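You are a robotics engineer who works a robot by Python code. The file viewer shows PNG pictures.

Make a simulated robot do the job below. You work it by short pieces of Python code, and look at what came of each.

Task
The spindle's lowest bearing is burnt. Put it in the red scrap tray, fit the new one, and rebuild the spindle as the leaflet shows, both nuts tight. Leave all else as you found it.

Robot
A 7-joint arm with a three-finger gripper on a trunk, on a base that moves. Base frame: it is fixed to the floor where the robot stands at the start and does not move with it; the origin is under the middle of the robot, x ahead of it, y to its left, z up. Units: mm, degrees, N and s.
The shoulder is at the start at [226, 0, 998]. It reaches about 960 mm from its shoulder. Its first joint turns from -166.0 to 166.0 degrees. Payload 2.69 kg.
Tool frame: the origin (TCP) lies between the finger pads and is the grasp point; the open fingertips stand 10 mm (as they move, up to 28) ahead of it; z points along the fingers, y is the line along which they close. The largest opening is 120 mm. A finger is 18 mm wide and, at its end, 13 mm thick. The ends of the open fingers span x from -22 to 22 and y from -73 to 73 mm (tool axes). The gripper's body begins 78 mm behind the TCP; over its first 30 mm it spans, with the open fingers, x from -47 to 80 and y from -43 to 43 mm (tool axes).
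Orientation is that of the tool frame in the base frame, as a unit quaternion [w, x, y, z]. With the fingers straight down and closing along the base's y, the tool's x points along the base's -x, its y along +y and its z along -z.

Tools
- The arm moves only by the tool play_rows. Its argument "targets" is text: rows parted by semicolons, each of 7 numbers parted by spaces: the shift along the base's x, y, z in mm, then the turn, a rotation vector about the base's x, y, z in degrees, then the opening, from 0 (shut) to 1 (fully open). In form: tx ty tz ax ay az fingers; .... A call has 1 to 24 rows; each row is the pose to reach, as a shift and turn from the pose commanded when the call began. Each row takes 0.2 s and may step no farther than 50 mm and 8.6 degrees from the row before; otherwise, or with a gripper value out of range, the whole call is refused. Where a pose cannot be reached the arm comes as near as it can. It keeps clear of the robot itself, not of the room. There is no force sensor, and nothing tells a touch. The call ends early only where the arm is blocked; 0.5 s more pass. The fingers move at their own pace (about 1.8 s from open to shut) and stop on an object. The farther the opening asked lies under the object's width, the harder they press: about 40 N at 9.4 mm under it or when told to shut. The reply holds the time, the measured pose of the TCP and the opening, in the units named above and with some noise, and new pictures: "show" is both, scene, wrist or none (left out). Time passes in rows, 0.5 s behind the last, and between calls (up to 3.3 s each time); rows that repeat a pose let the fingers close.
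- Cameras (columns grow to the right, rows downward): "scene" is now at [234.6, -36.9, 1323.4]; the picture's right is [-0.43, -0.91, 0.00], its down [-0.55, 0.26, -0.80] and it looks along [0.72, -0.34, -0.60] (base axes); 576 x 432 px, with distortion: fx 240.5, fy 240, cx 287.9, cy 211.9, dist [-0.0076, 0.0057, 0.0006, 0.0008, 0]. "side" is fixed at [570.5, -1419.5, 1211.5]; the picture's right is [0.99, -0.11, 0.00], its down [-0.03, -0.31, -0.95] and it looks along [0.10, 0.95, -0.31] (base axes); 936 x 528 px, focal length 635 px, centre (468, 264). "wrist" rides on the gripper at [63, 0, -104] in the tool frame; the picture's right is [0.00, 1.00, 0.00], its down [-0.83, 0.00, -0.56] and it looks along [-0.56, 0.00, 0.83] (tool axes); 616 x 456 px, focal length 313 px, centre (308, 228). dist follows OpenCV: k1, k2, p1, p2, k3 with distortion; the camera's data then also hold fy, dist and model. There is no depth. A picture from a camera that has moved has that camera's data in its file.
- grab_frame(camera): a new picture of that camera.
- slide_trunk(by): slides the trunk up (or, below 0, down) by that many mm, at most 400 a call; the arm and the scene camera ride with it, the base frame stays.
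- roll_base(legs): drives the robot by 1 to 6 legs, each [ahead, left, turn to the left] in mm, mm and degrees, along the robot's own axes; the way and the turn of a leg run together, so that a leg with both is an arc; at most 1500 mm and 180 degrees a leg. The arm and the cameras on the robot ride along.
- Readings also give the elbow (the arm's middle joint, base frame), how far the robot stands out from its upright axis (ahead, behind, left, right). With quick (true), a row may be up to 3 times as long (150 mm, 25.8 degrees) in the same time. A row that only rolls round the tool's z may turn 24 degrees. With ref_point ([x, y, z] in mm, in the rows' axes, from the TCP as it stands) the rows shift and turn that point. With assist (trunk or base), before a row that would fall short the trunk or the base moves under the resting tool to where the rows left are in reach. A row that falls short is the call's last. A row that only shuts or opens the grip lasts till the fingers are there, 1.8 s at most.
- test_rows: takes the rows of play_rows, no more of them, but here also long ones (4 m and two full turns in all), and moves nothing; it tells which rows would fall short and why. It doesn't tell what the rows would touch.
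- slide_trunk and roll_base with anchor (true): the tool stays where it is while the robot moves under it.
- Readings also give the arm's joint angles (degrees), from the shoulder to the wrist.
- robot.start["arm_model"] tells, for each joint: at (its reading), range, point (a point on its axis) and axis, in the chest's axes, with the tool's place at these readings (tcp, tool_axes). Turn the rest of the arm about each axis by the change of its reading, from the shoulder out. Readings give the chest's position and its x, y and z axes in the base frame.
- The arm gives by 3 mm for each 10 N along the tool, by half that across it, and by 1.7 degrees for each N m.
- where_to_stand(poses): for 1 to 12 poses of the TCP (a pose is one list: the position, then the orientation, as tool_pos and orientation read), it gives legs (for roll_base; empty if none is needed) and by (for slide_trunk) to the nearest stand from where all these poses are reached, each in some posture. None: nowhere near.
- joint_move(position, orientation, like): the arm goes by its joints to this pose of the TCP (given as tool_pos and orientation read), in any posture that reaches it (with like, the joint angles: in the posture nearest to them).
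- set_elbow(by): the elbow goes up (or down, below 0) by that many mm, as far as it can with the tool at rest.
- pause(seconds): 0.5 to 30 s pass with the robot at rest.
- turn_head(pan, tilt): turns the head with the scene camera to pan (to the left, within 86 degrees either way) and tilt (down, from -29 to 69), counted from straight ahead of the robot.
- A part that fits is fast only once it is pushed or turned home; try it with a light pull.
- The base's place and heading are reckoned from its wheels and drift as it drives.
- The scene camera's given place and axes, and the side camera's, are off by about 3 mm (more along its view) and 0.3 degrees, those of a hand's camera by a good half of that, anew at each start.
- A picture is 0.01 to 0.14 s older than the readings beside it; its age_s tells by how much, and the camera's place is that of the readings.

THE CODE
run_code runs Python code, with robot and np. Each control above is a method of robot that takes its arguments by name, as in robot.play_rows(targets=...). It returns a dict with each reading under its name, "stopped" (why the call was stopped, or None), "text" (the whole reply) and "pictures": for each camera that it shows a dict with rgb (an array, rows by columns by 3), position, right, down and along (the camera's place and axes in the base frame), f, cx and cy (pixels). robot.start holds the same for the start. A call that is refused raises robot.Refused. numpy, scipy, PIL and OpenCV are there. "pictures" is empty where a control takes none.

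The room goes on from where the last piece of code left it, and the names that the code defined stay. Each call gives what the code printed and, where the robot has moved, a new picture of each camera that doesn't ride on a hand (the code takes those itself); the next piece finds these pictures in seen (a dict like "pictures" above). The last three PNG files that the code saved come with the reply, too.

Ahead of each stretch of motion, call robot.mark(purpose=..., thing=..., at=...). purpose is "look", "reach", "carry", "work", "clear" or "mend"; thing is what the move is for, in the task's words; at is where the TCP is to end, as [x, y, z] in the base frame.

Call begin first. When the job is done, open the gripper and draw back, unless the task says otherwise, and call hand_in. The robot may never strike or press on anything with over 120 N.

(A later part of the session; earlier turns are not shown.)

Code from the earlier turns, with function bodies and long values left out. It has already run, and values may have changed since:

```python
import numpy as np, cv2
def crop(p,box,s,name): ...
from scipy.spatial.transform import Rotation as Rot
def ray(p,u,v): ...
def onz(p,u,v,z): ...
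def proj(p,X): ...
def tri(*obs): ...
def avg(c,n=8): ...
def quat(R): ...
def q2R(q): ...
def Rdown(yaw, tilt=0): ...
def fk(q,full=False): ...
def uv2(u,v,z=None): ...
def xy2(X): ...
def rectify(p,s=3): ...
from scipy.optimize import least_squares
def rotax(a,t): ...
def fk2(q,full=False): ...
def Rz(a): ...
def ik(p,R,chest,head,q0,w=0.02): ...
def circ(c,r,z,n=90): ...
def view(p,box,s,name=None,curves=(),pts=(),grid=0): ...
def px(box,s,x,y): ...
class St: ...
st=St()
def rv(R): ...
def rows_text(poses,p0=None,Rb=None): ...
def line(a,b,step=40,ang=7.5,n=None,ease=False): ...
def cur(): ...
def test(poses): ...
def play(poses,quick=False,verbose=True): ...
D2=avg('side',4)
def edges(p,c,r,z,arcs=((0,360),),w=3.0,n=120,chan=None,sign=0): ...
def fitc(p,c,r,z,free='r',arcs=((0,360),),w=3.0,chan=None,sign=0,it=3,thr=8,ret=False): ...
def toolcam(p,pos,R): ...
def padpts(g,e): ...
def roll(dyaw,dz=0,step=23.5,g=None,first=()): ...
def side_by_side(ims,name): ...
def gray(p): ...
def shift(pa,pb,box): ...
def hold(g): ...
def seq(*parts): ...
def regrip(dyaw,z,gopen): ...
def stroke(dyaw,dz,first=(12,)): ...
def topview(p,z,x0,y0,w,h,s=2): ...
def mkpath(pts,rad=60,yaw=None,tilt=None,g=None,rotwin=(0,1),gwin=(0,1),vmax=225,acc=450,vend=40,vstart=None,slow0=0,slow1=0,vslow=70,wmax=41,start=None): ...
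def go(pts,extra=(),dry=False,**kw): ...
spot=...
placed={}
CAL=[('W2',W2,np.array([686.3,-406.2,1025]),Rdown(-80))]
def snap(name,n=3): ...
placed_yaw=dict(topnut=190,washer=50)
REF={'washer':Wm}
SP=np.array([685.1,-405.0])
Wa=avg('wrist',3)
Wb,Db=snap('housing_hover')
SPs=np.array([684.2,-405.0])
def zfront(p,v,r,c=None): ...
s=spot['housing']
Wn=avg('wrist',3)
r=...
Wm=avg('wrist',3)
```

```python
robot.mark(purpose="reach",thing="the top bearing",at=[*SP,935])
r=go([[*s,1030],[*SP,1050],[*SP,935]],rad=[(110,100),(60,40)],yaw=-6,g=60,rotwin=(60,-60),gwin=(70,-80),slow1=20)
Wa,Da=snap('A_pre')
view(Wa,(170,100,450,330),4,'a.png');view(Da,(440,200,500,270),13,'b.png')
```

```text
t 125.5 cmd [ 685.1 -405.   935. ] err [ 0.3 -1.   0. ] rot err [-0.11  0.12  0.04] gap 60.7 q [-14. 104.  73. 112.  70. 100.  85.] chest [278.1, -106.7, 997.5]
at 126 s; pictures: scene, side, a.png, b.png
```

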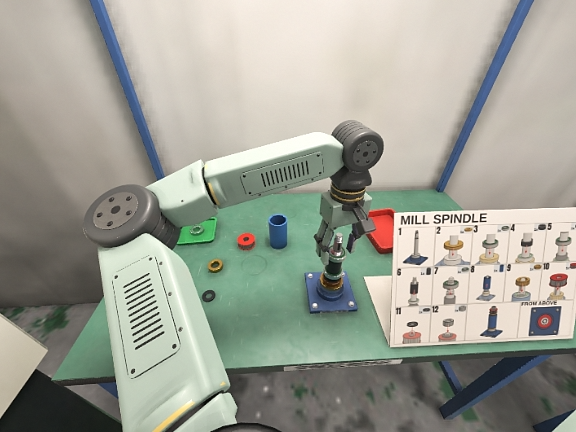

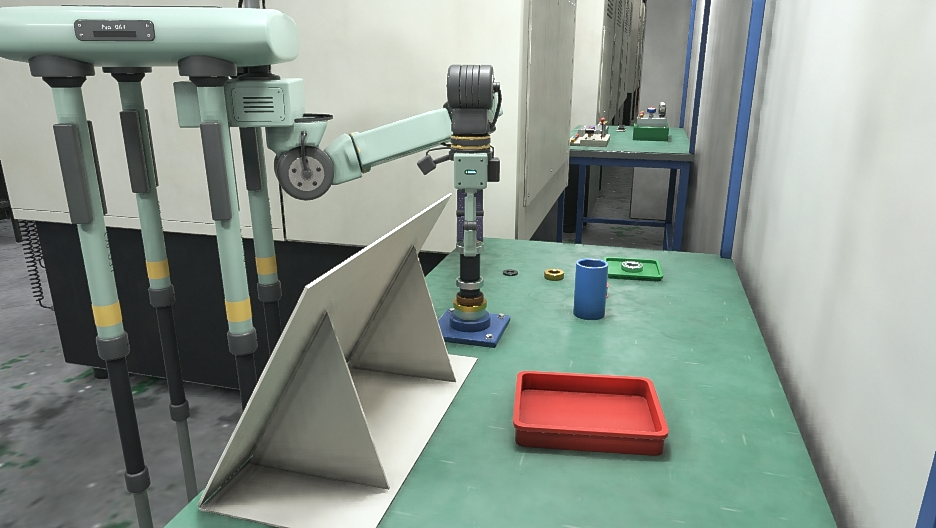

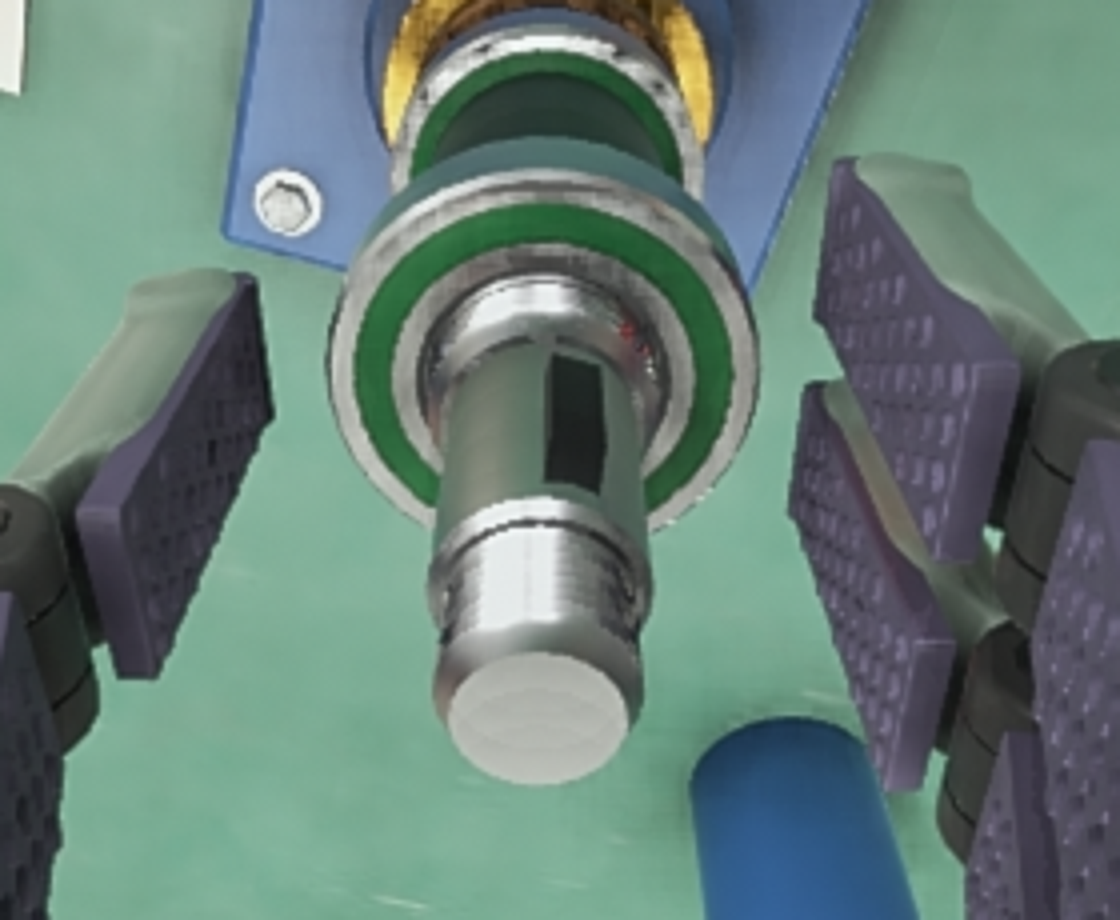

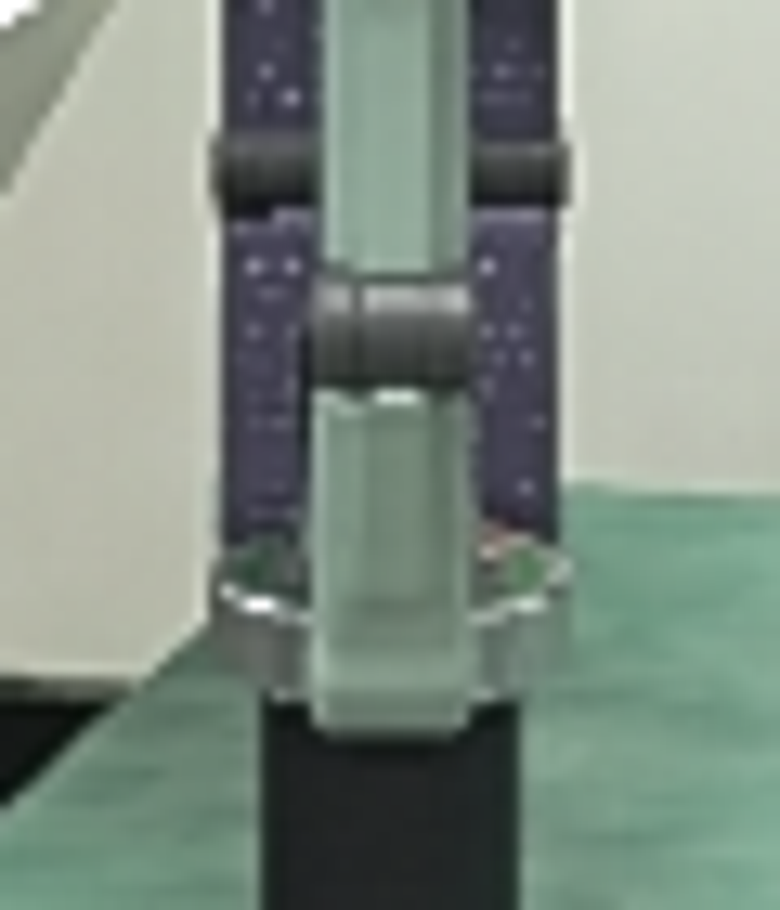

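```python
print('tip z',zfront(Da,200+738/13,38))
r=play(hold(32));Wa=avg('wrist',3);REF['A_seated']=Wa
robot.mark(purpose="carry",thing="the top bearing",at=[*SP,1005])
r=go([[*SP,1005]],vmax=70,vend=30)
Wb,Db=snap('A_hover');REF['A_hover']=Wb;REF['A_hover_side']=Db
side_by_side([view(w,(220,90,400,310),4) for w in (Wa,Wb)],'a.png');view(Db,(440,180,500,300),10,'b.png')
```

```text
tip z 906.2
t 126.5 cmd [ 685.1 -405.   935. ] err [ 0.4 -0.7  0.1] rot err [0.01 0.11 0.04] gap 45.6 q [-14. 104.  73. 112.  70. 100.  85.] chest [278.2, -106.6, 997.5]
t 128.2 cmd [ 685.1 -405.  1005. ] err [-0.4 -0.8  0.6] rot err [-0.11  0.12  0.04] gap 45.6 q [-13. 109.  67. 105.  65. 106.  86.] chest [278.3, -106.8, 997.4]
at 128 s; pictures: scene, side, a.png, b.png
```

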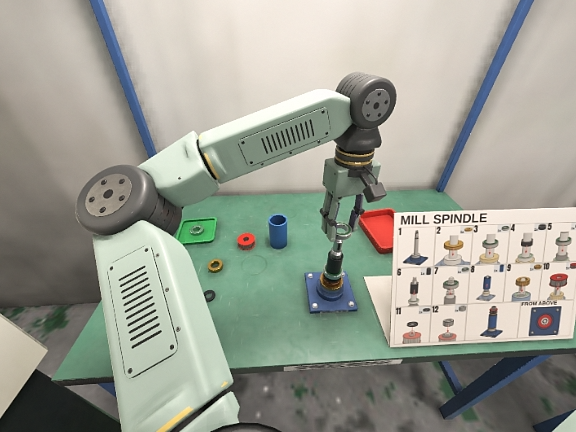

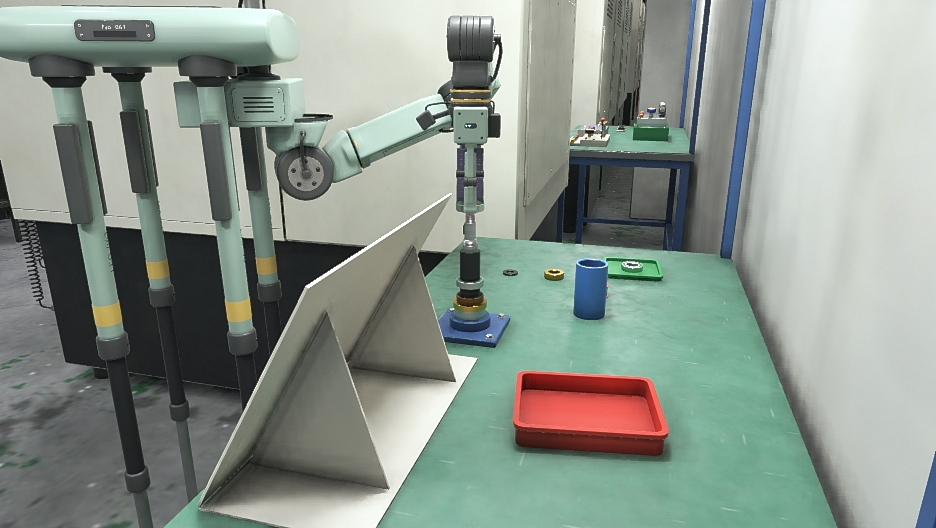

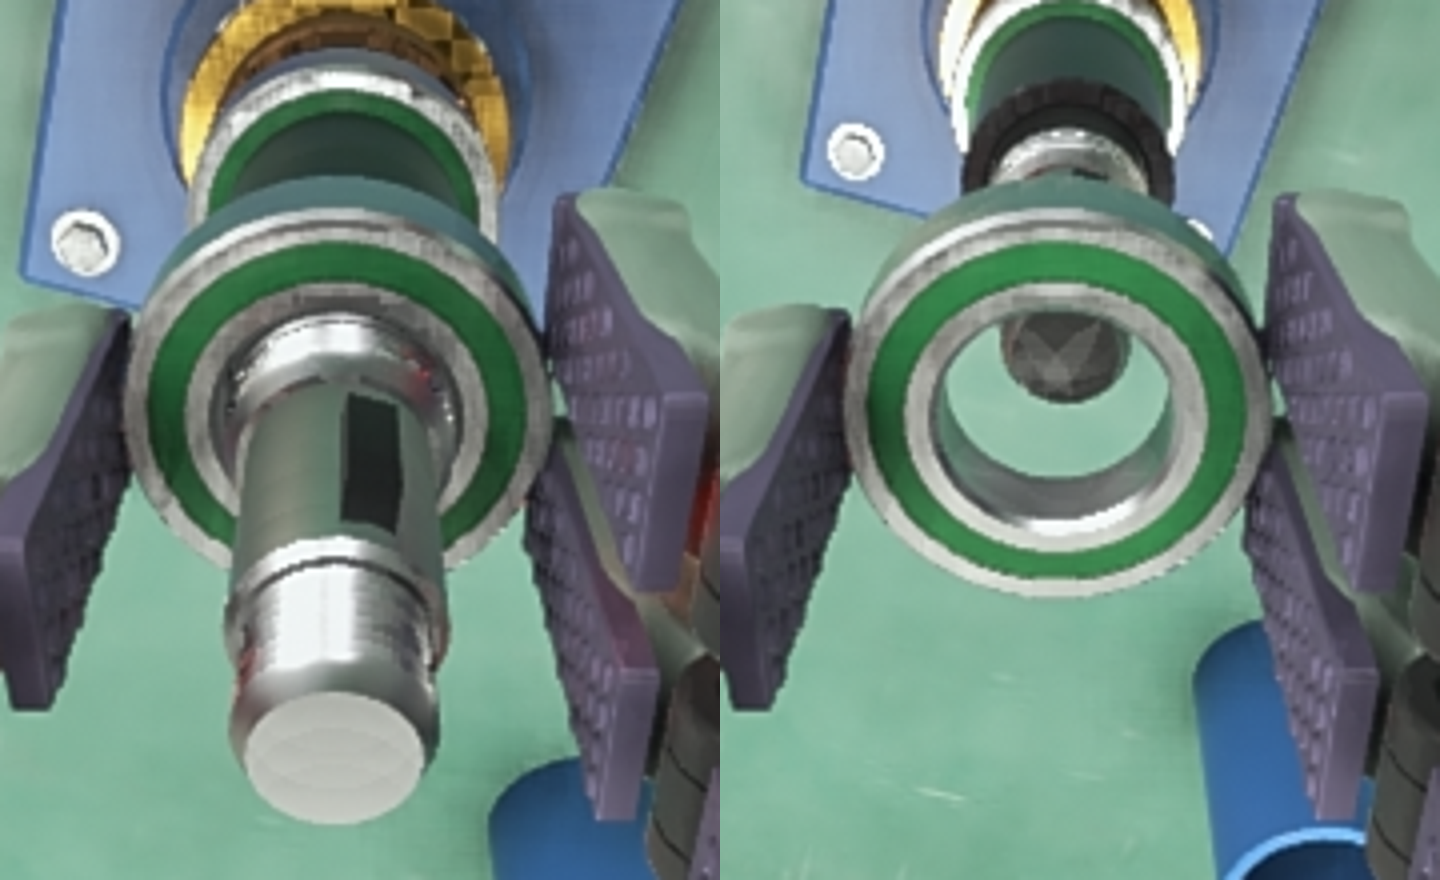

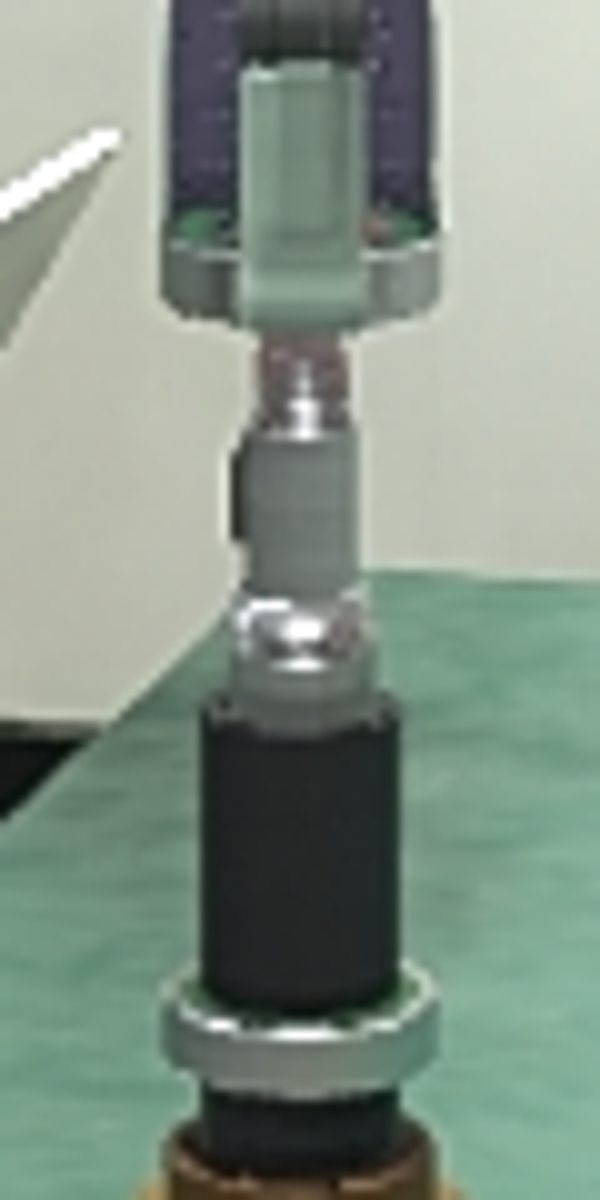

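```python
def setdown(name,thing,pts,gopen,gmin,box=(270,150,345,230),**kw):
    robot.mark(purpose="carry",thing=thing,at=list(pts[-1]))
    r=go(pts,**kw)
    Wn=avg('wrist',3)
    if r['finger_gap']>gmin and not r['stopped']:
        robot.mark(purpose="clear",thing=thing,at=list(st.p))
        r=play(hold(gopen));placed[name]=cur();placed_yaw[name]=st.yaw
    Wm=avg('wrist',3);REF[name]=Wm;print('settle',shift(Wn,Wm,box))
    return Wn,Wm
s=spot['A']
Wn,Wm=setdown('A',"the top bearing",[[*SP,1022],[*s,990],[*s,789.3]],60,42,rad=[(12,40),90],yaw=-22,rotwin=(20,-30),slow1=15)
side_by_side([view(w,(220,90,400,310),3) for w in (Wn,Wm)],'c.png')
SP=np.array([685.1,-404.5])
robot.mark(purpose="reach",thing="the long sleeve",at=[*SP,906])
r=go([[*s,1000],[*SP,1040],[*SP,906]],rad=[(90,70),(50,30)],yaw=-6,g=47,rotwin=(60,-60),gwin=(70,-80),slow1=20)
Wa,Da=snap('sleeve_pre')
view(Wa,(170,100,450,380),3.5,'a.png');view(Da,(440,190,500,300),10,'b.png')
```

```text
t 130.4 cmd [ 825.06 -320.31  789.3 ] err [0.74 0.41 0.8 ] rot err [ 0.04  0.22 -0.37] gap 45.6 q [-26.  93.  89. 104.  86.  90. 125.] chest [277.7, -106.2, 999.1]
t 131.2 cmd [ 825.06 -320.31  789.3 ] err [0.74 0.51 0.8 ] rot err [ 0.04  0.22 -0.37] gap 60.1 q [-26.  93.  89. 104.  86.  90. 125.] chest [277.7, -106.2, 999.1]
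settle (np.float64(0.0), np.float64(0.0), 0.99)
t 134.4 cmd [ 685.1 -404.5  906. ] err [-0.9  0.2 -0.1] rot err [0.12 0.11 0.16] gap 46.6 q [-16. 109.  80. 114.  68.  91.  86.] chest [277.7, -106.2, 999.3]
at 134 s; pictures: scene, side, c.png, a.png, b.png
```

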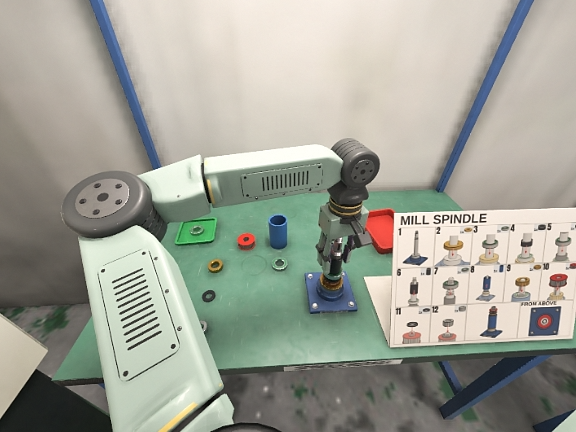

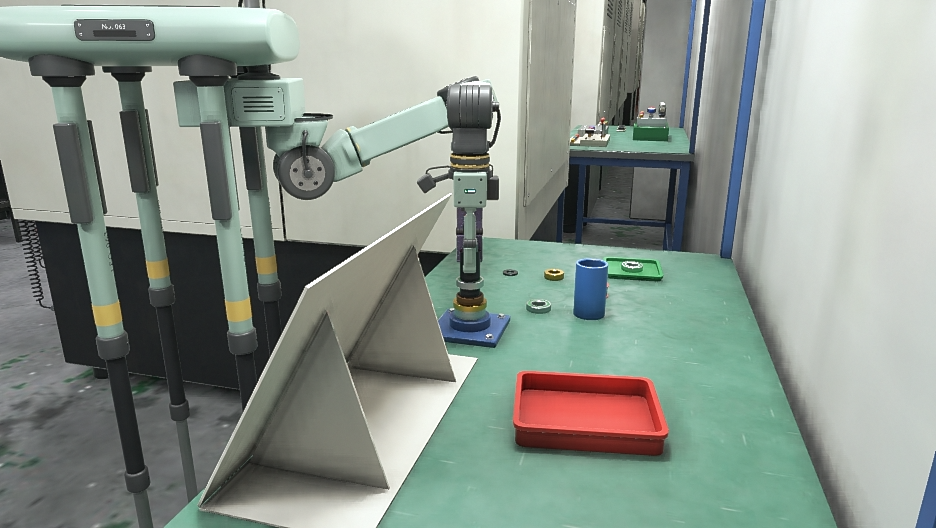

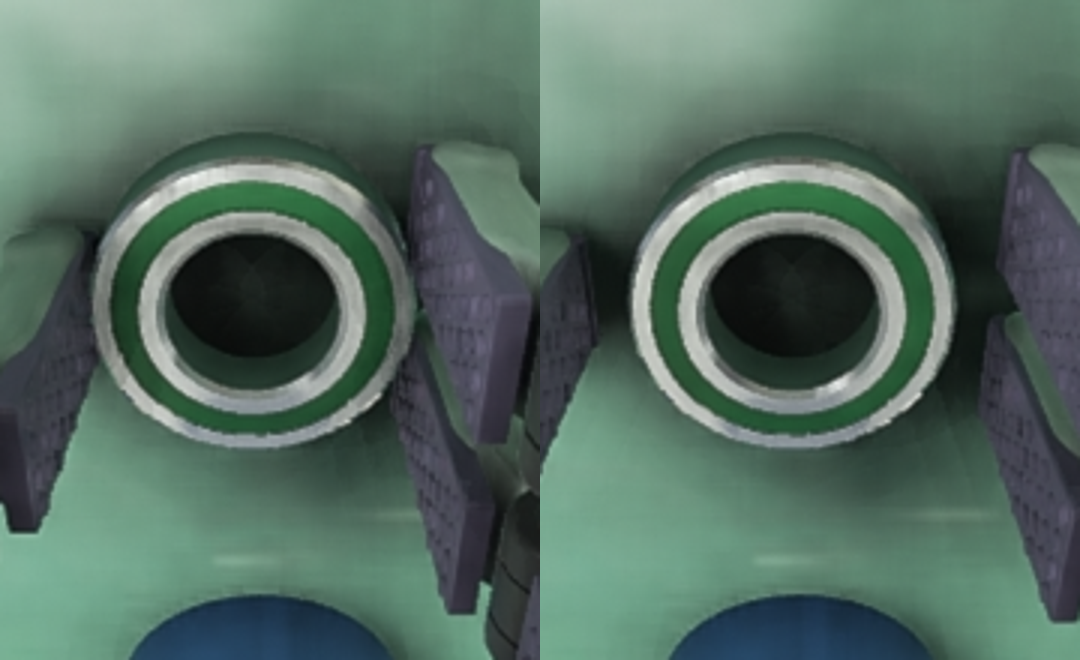

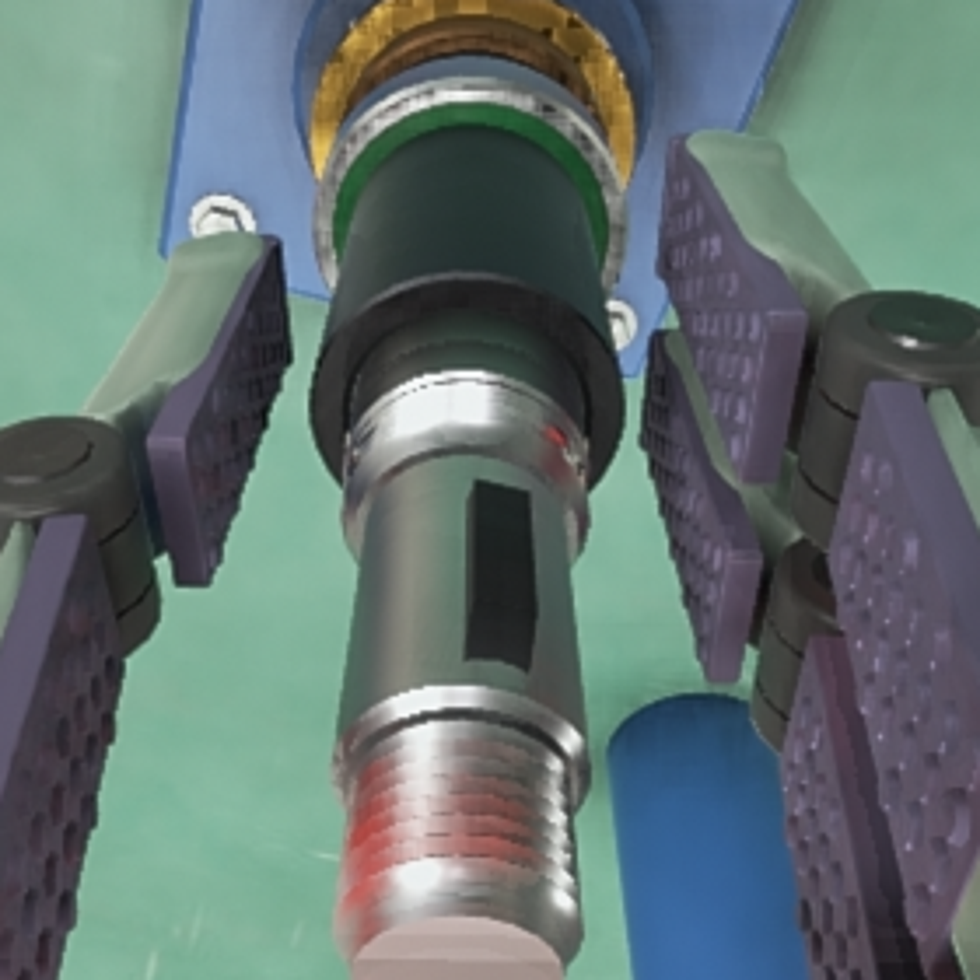

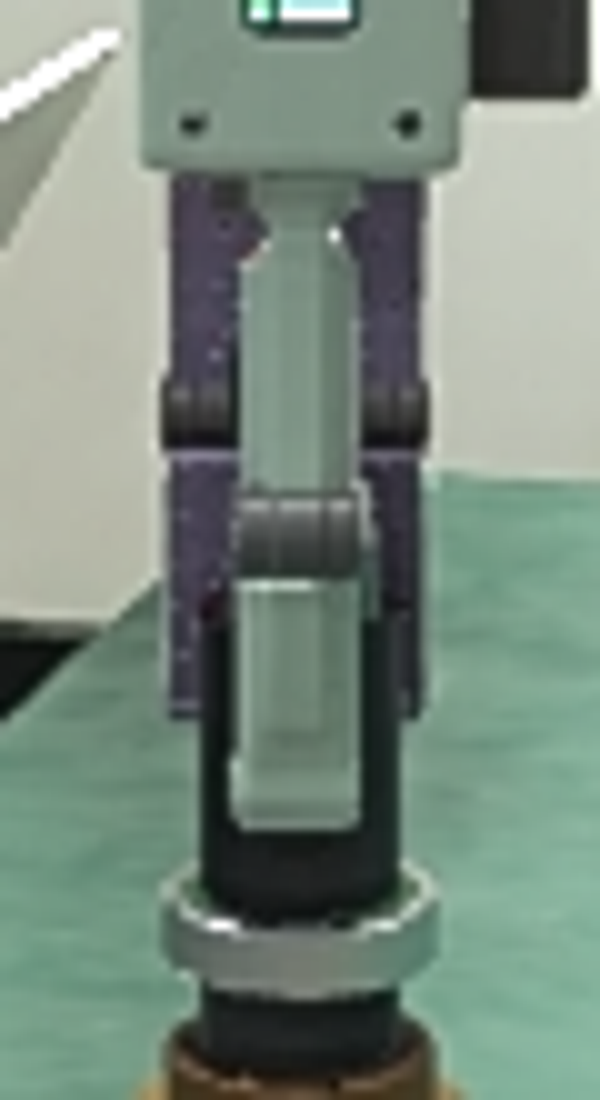

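```python
r=play([(np.array([*(SP+[.4,0]),906.]),st.R,44),(np.array([*(SP+[.4,0]),906.]),st.R,20)]);Wa=avg('wrist',3);REF['sleeve_seated']=Wa
s=spot['sleeve']
Wn,Wm=setdown('sleeve',"the long sleeve",[[*(SP+[.3,0]),1050],[*s,1010],[*s,809.5]],47,30,box=(270,170,345,250),rad=[(20,45),100],yaw=-22,rotwin=(140,-30),slow0=122,slow1=15)
side_by_side([view(w,(220,90,400,310),3) for w in (Wa,Wn,Wm)],'a.png')
Dn=avg('side',6);view(Dn,(440,205,500,335),10,'b.png')
```

```text
t 135.6 cmd [ 685.5 -404.5  906. ] err [-1.4 -0.1  0. ] rot err [ 0.13  0.22 -0.19] gap 33.7 q [-16. 109.  80. 114.  68.  91.  87.] chest [277.7, -106.2, 999.3]
t 140.2 cmd [ 860.44 -232.14  809.5 ] err [0.96 0.24 0.4 ] rot err [ 0.16  0.2  -0.01] gap 33.7 q [-37.  95.  87. 103.  84.  92. 136.] chest [277.7, -106.2, 998.6]
t 141.0 cmd [ 860.44 -232.14  809.5 ] err [0.96 0.14 0.4 ] rot err [ 0.16  0.2  -0.01] gap 47.2 q [-37.  95.  87. 103.  84.  92. 136.] chest [277.7, -106.2, 998.6]
settle (np.float64(0.20000000000000018), np.float64(-0.20000000000000018), 0.95)
at 141 s; pictures: scene, side, a.png, b.png
```

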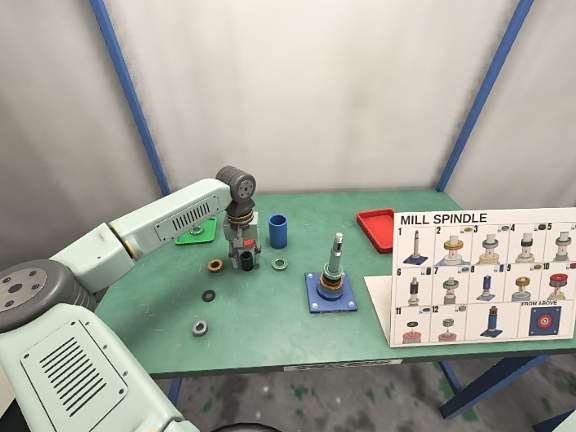

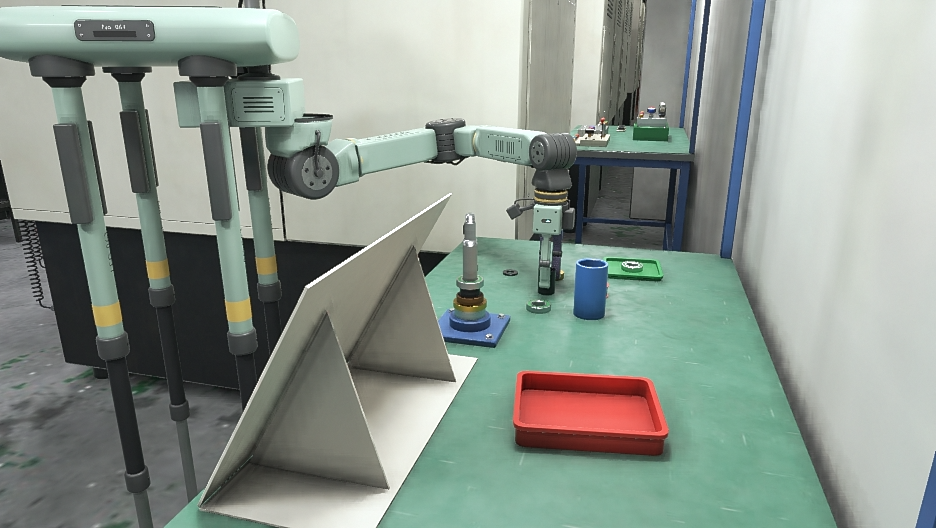

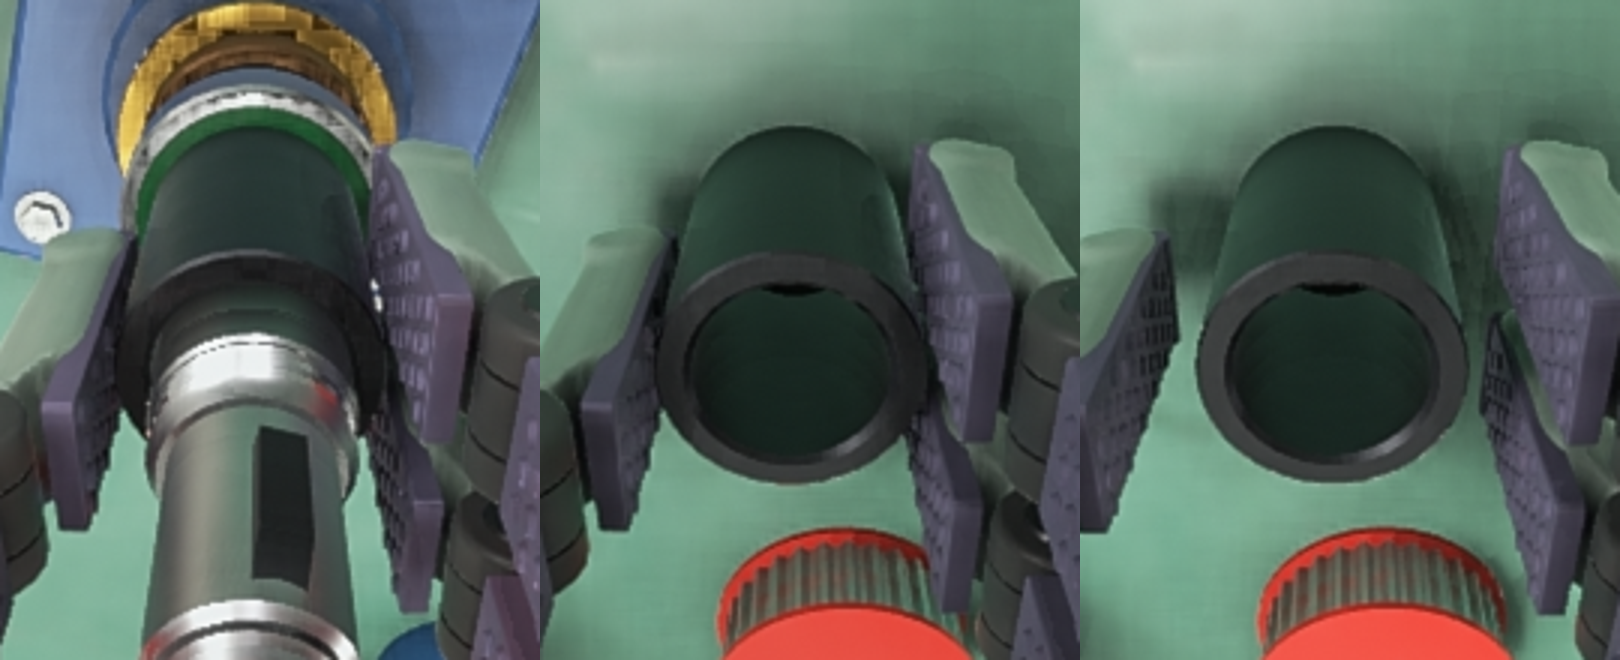

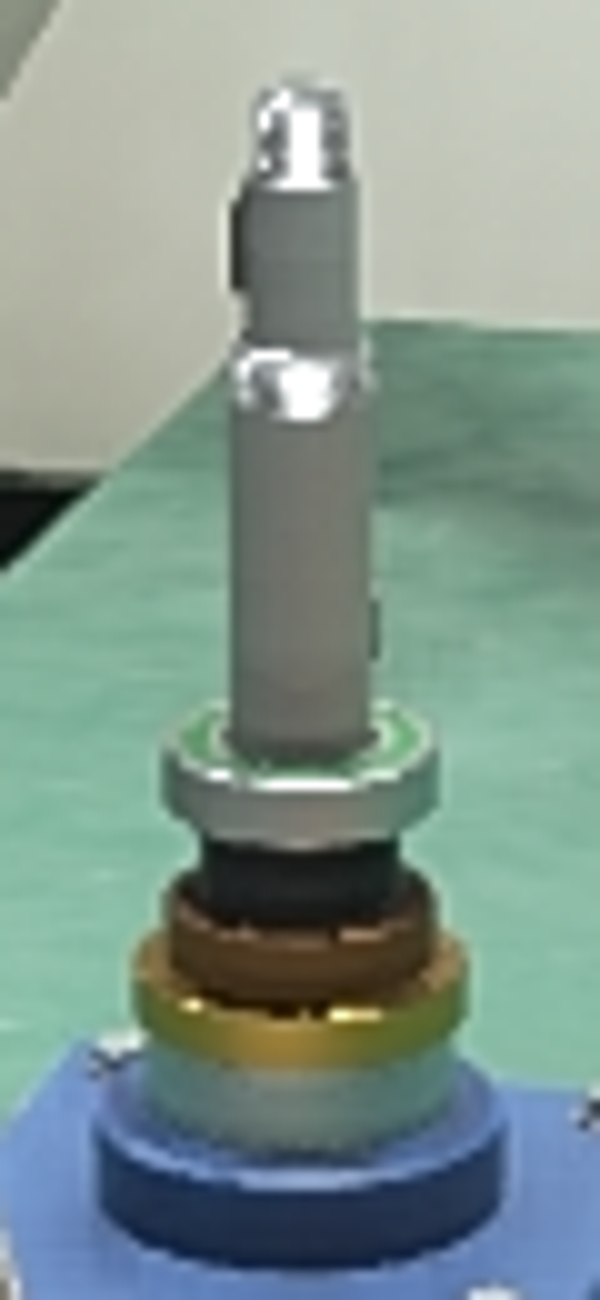

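```python
Dsl=Da; pS=np.array([685.1-1.7,-404.5,906.-1.3]);RS=Rdown(-6)
def ontool(p,u,v,pos,R,ytool):
    o,d=ray(p,u,v);o=R.T@(o-pos);d=R.T@d;return o+d*(ytool-o[1])/d[1]
view(Dsl,(410,130,510,280),8,'a.png')
for n,x,y,yt in [('body near corner +x',140,170,-43),('body near corner -x',462,170,-43),('block corner',588,98,-20),('block inner',470,98,-20),('thumb tip L',232,828,-30),('thumb tip R',360,828,-30),('finger tip L',168,718,23.5),('finger tip R',425,718,23.5)]:
    print(n,ontool(Dsl,440+x/10,190+y/10,pS,RS,yt))
view(D2,(420,60,520,210),7,'b.png')
```

```text
body near corner +x [ 25.06 -43.   -84.89]
body near corner -x [-25.58 -43.   -84.85]
block corner [-46.44 -20.   -91.41]
block inner [-27.51 -20.   -91.42]
thumb tip L [ 10.91 -30.    28.76]
thumb tip R [-10.18 -30.    28.78]
finger tip L [22.17 23.5  26.81]
finger tip R [-22.2   23.5   26.86]
at 141 s; pictures: a.png, b.png
```

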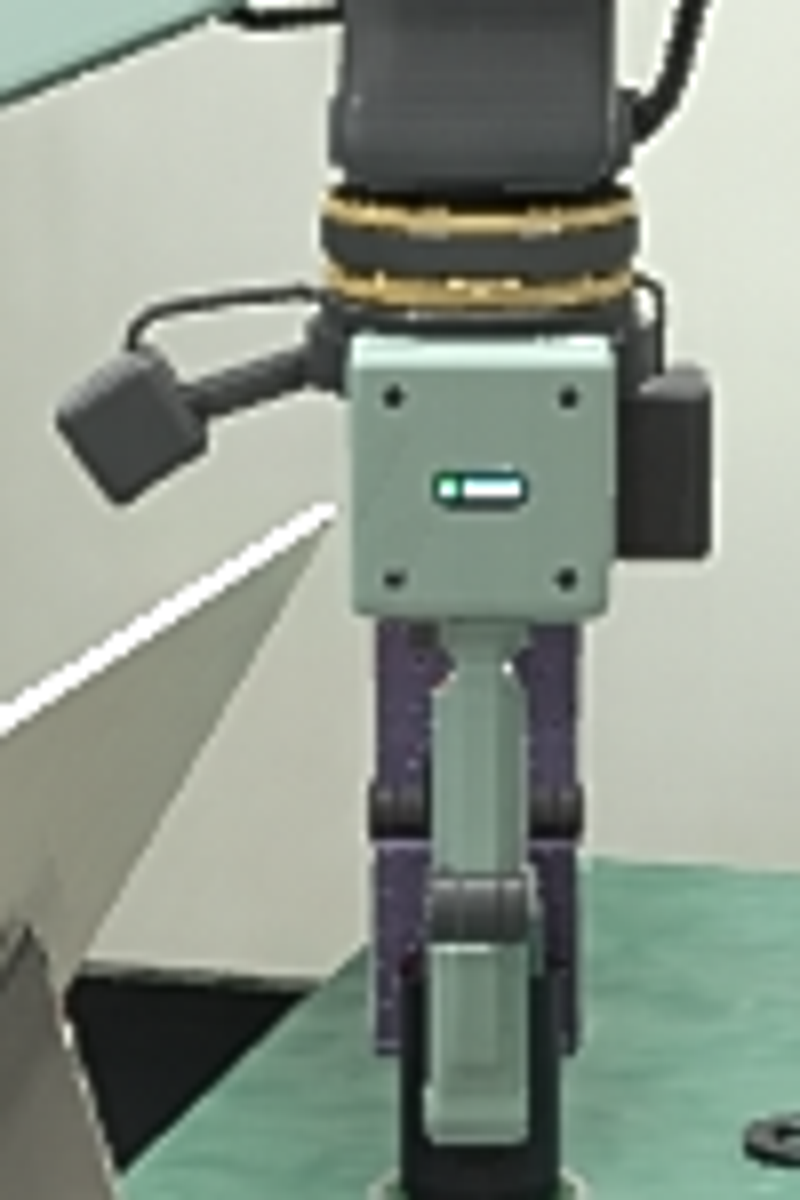

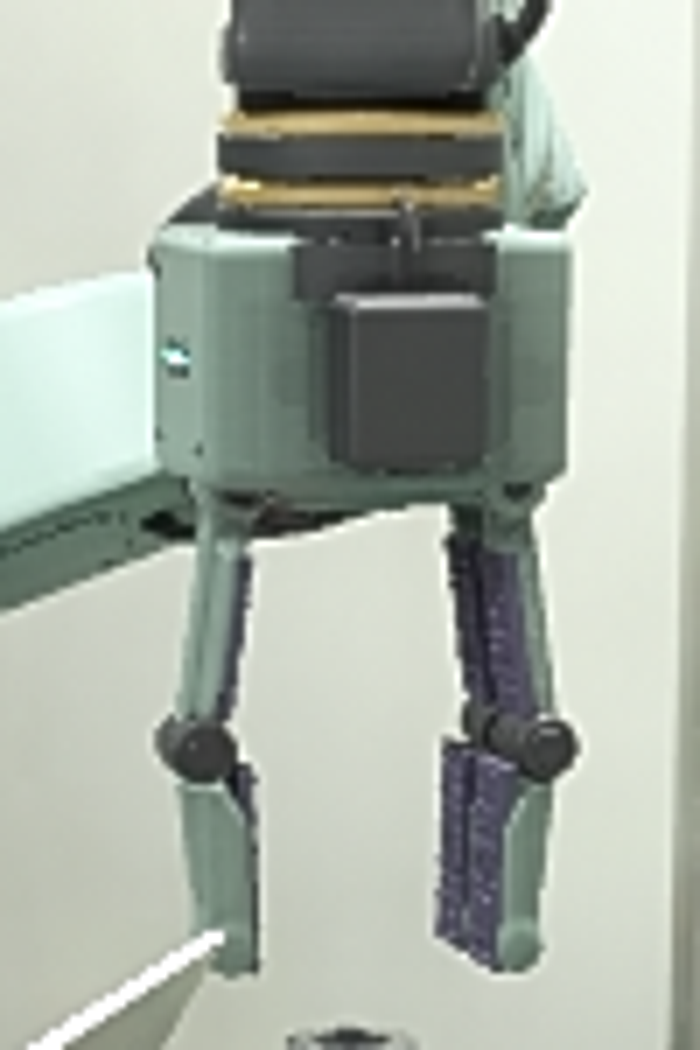

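```python
def tilted(c,yaw,t,xt,hC,e=27.5,dz=1.3):
    R=Rdown(yaw,t);T=np.array([c[0],c[1],hC+(22-xt)*np.sin(np.radians(t))+dz])
    return T-xt*R[:,0]-e*R[:,2]
def outline(pos,R,y=-20):
    o=[(-26,-84),(26,-84),(26,-138),(-26,-138),(-26,-130),(-47,-130),(-47,-91),(-26,-91),(-26,-84),(-22,-84),(-22,27.5),(22,27.5),(22,-84)]
    P_=np.array([[x,y,z] for x,z in o],float);L=np.concatenate([np.linspace(a,b,25) for a,b in zip(P_[:-1],P_[1:])]);return pos+L@R.T
SP=np.array([685.2,-404.5])
gB=tilted(SP,-6,24,6.5,843);print(gB)
def shaft_clear(pos,R):
    Q=outline(pos,R,0)[:225]-[0,0,1.3];d=np.linalg.norm(Q[:,:2]-SP,axis=1);rr=np.where(Q[:,2]>954,8,12.3)
    return np.hypot(np.maximum(d-rr,0),np.maximum(Q[:,2]-969,0)).min()
print(shaft_clear(gB,Rdown(-6,24)),shaft_clear(tilted(SP,-6,32,7.5,828.5),Rdown(-6,32)),shaft_clear(tilted(SP,-6,33,8,816.2),Rdown(-6,33)))
s=spot['sleeve']
kw=dict(rad=[(90,80),(50,40)],yaw=-6,tilt=24,g=60,rotwin=(70,-140),gwin=(70,-140),slow1=30)
pts=[[*s,1000],[*gB[:2],1045],gB]
ps=go(pts,dry=True,**kw);print([round(shaft_clear(p,R)) for p,R,g in ps])
```

```text
[ 679.98 -403.95  878.37]
5.900101752350059 8.576811571109623 6.112844412282257
16 rows
every row is in reach
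[224, 224, 228, 229, 221, 200, 172, 151, 142, 140, 111, 72, 40, 23, 11, 6]
at 141 s; pictures: scene, side
```

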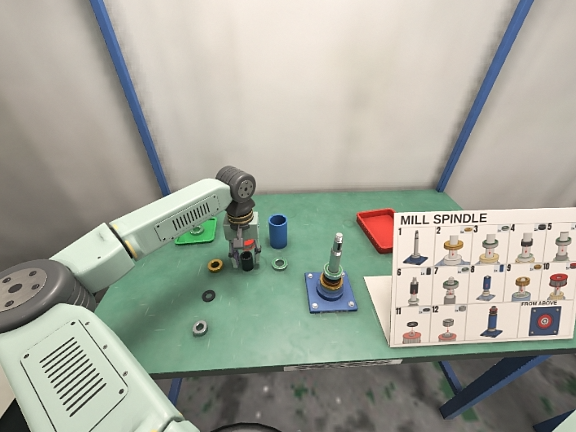

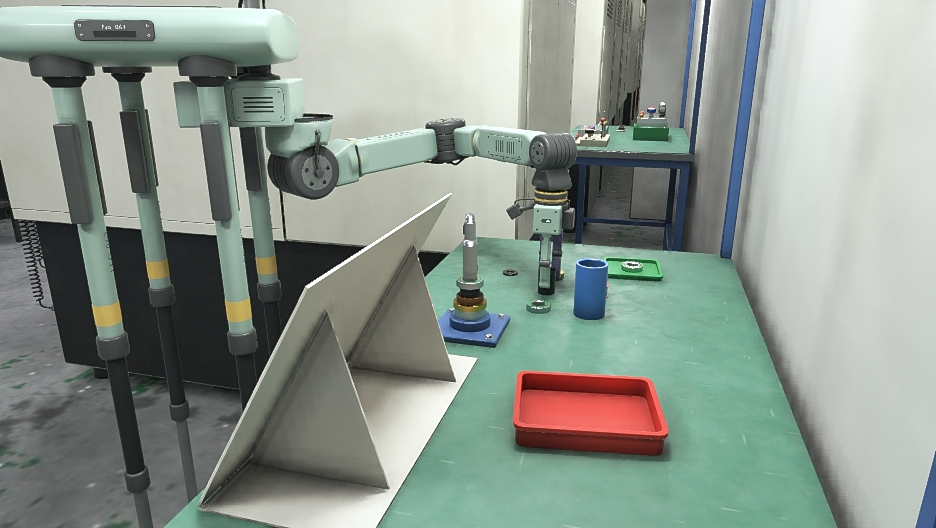

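```python
robot.mark(purpose="reach",thing="the middle bearing",at=list(gB))
r=go(pts,**kw)
Wa,Da=snap('B_pre')
view(Wa,(170,100,450,380),3.5,'a.png');view(Da,(410,180,510,320),9,'b.png')
```

```text
t 144.6 cmd [ 679.98 -403.95  878.37] err [ 0.12  0.55 -0.47] rot err [ 0.16 -0.05 -0.29] gap 60.3 q [-14. 109.  82. 130.  93.  92.  69.] chest [278.3, -106.6, 998.1]
at 145 s; pictures: scene, side, a.png, b.png
```

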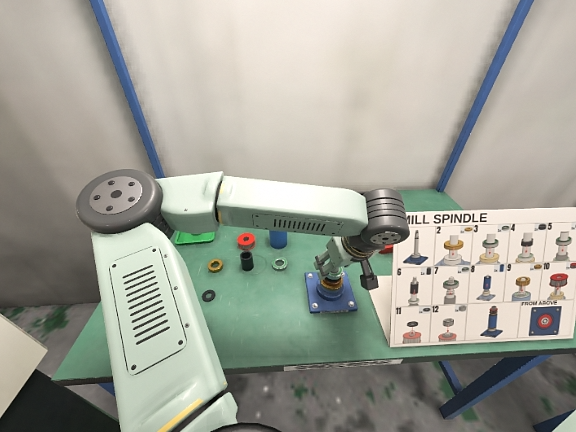

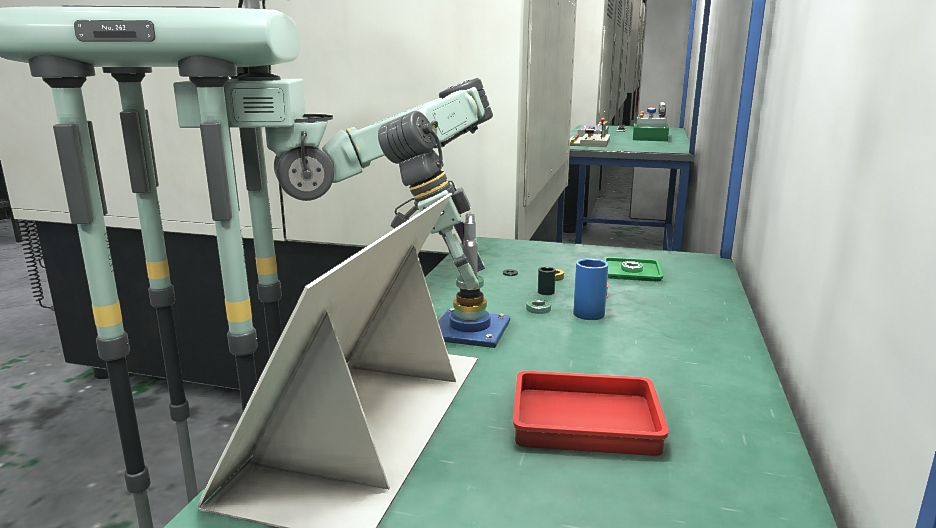

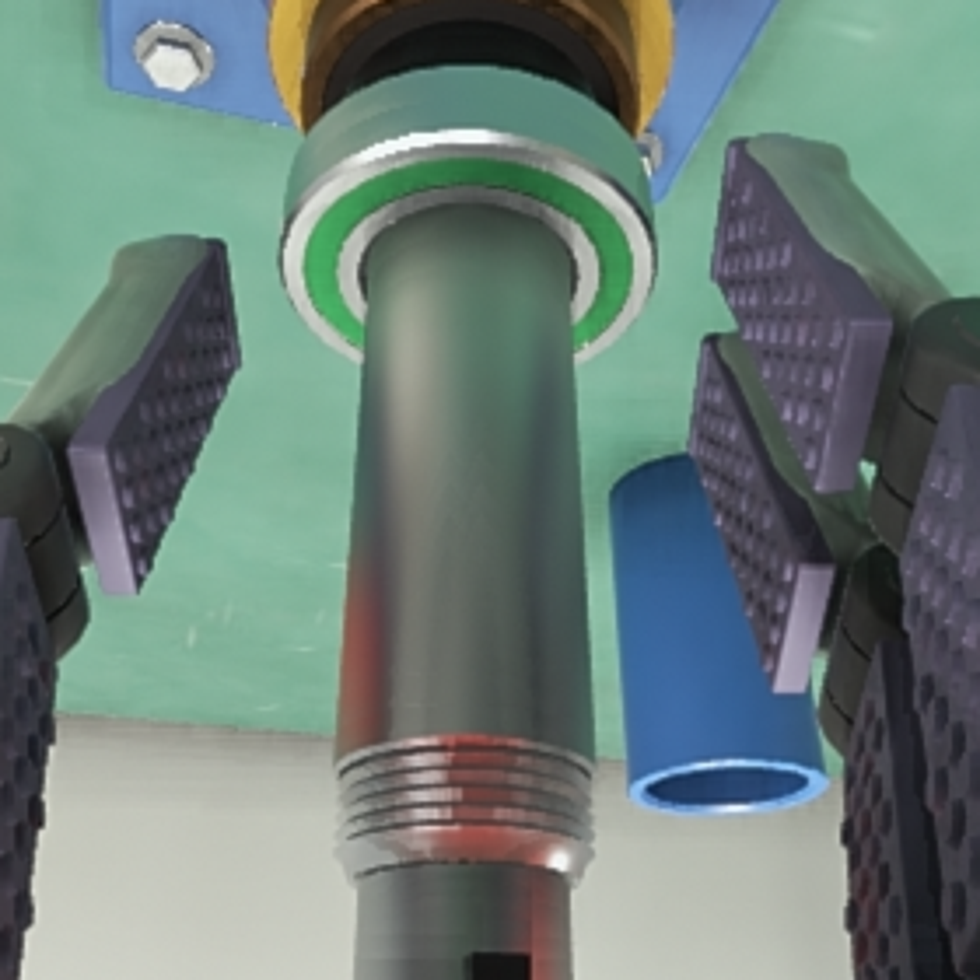

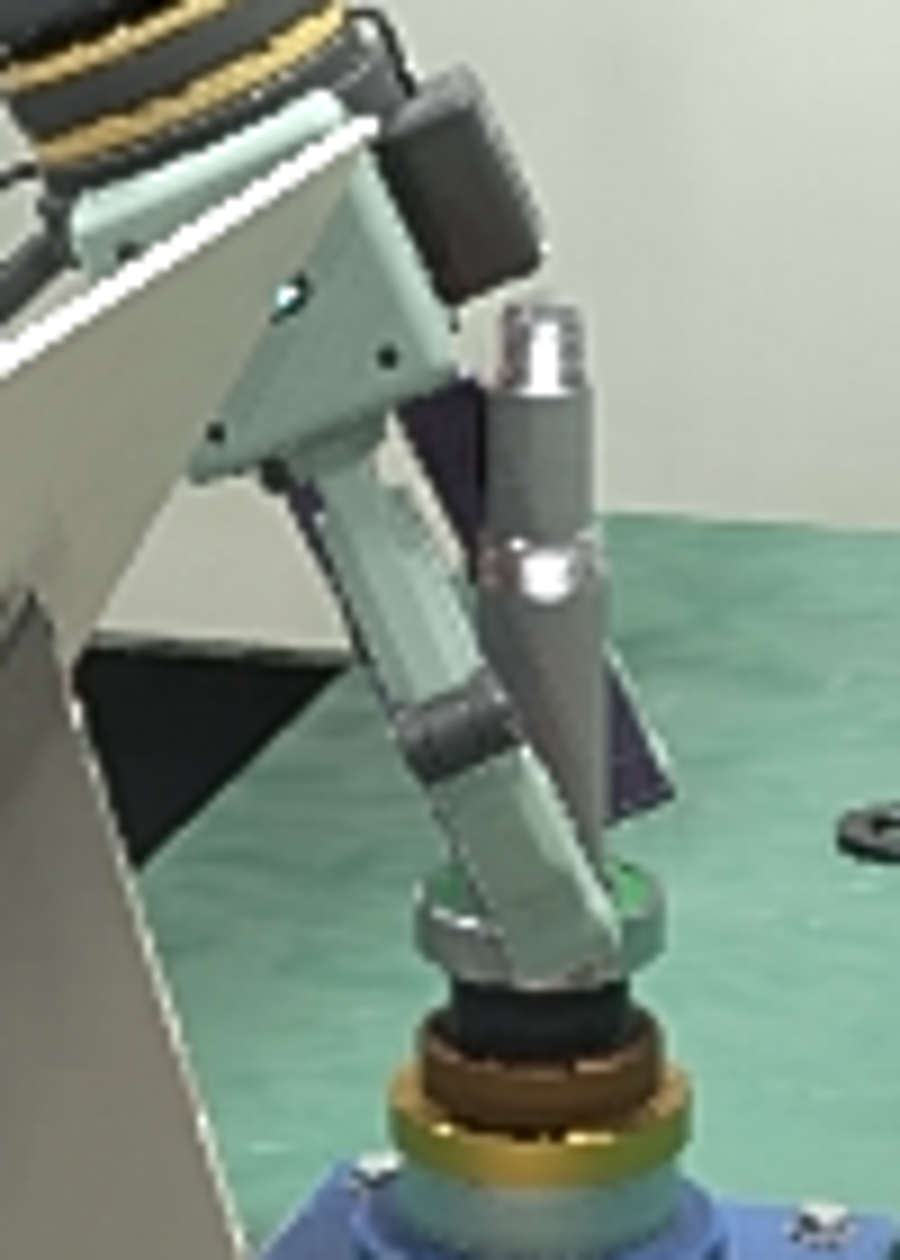

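```python
def mkcam(x):
    a=np.radians(33.75);B=np.array([[0,1.,0],[-np.cos(a),0,-np.sin(a)],[-np.sin(a),0,np.cos(a)]])@Rot.from_rotvec(np.radians(x[3:6])).as_matrix().T
    return dict(position=np.array([63,0,-104.])+x[:3],right=B[0],down=B[1],along=B[2],f=313.1,cx=308.,cy=228.)
obs=[(69.3,np.array([(213,283),(232,420),(55,520),(100,687),(880,165),(858,325),(1043,375),(1000,565),(845,392),(828,520),(975,655),(937,797)])/4+[170,100]),
     (60.3,np.array([(225,241),(241,365),(107,448),(137,594),(727,142),(711,278),(853,322),(816,490),(701,338),(687,452),(800,566),(775,692)])/3.5+[170,100]),
     (50.2,np.array([(277,241),(299,420),(133,532),(174,738),(880,98),(858,292),(1031,350),(988,592),(848,377),(831,537),(970,697),(938,876)])/5+[190,120])]
def padc(g,e,L,toe,dg=0):
    h=g/2+dg
    return np.array([[9,-h,e],[-9,-h,e],[9,-h-toe,e-L],[-9,-h-toe,e-L],[22,h,e],[4,h,e],[22,h+toe,e-L],[4,h+toe,e-L],[-4,h,e],[-22,h,e],[-4,h+toe,e-L],[-22,h+toe,e-L]])
def f(x):
    c=mkcam(x);es=[x[6],x[7],27.0]
    return np.r_[np.concatenate([(proj(c,padc(g,e,x[8],x[9],x[10]))-uv).ravel() for (g,uv),e in zip(obs,es)]),x[3:6]/.3*.4]
sol=least_squares(f,np.r_[np.zeros(6),26,27,44,2,0]);print(sol.x,np.abs(sol.fun).mean());CAMX=sol.x[:6].copy()
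def intool(w):
    c=mkcam(CAMX);c['rgb']=w['rgb'];return c
def inworld(w,pos=None,R=None):
    pos=st.p if pos is None else pos;R=st.R if R is None else R
    c=mkcam(CAMX);q=dict(c);q['position']=pos+R@c['position']
    for k in('right','down','along'): q[k]=R@c[k]
    q['rgb']=w['rgb'];return q
cal={n:(w,p,R) for n,w,p,R in CAL}
np.set_printoptions(precision=2,suppress=True)
for n in ('W2','washer_pre','pulley_pre'): print(n,fitc(inworld(*cal[n]),SP,28.2,957,w=4,chan=(1,-1,0),sign=-1))
for n,z in (('housing_pre',918),('A_pre',918),('B_pre',857)):
    c=inworld(*cal[n]);y=np.degrees(np.arctan2(cal[n][2][1,0],cal[n][2][0,0]));arc=((y-115,y+115),)
    o=fitc(c,SP,20.3,z,arcs=arc,w=3,chan=(1,-1,1),sign=1);i=fitc(c,SP,16.3,z,arcs=arc,w=3,chan=(1,-1,1),sign=-1);print(n,o,i)
c=inworld(*cal['B_pre'])
view(c,(210,100,400,230),6,'a.png',[circ(SP,23.5,857),circ(SP,23.5,845)])
```

```text
[ 1.27  1.12  1.92 -0.06 -0.19 -0.35 24.81 26.03 45.89  1.91  0.63] 0.47583491506720377
W2 [ 685.02 -404.07  957.     27.88    0.11    0.95]
washer_pre [ 685.76 -405.79  957.     27.83    0.12    0.91]
pulley_pre [ 684.39 -404.22  957.     27.84    0.11    0.85]
housing_pre [ 684.89 -404.75  918.     20.47    0.04    1.  ] [ 684.86 -404.71  918.     16.29    0.04    1.  ]
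A_pre [ 684.75 -404.24  918.     20.31    0.04    1.  ] [ 684.81 -404.25  918.     16.24    0.04    1.  ]
B_pre [ 682.65 -404.4   857.     20.06    0.04    1.  ] [ 682.71 -404.4   857.     16.      0.05    1.  ]
at 145 s; pictures: a.png
```

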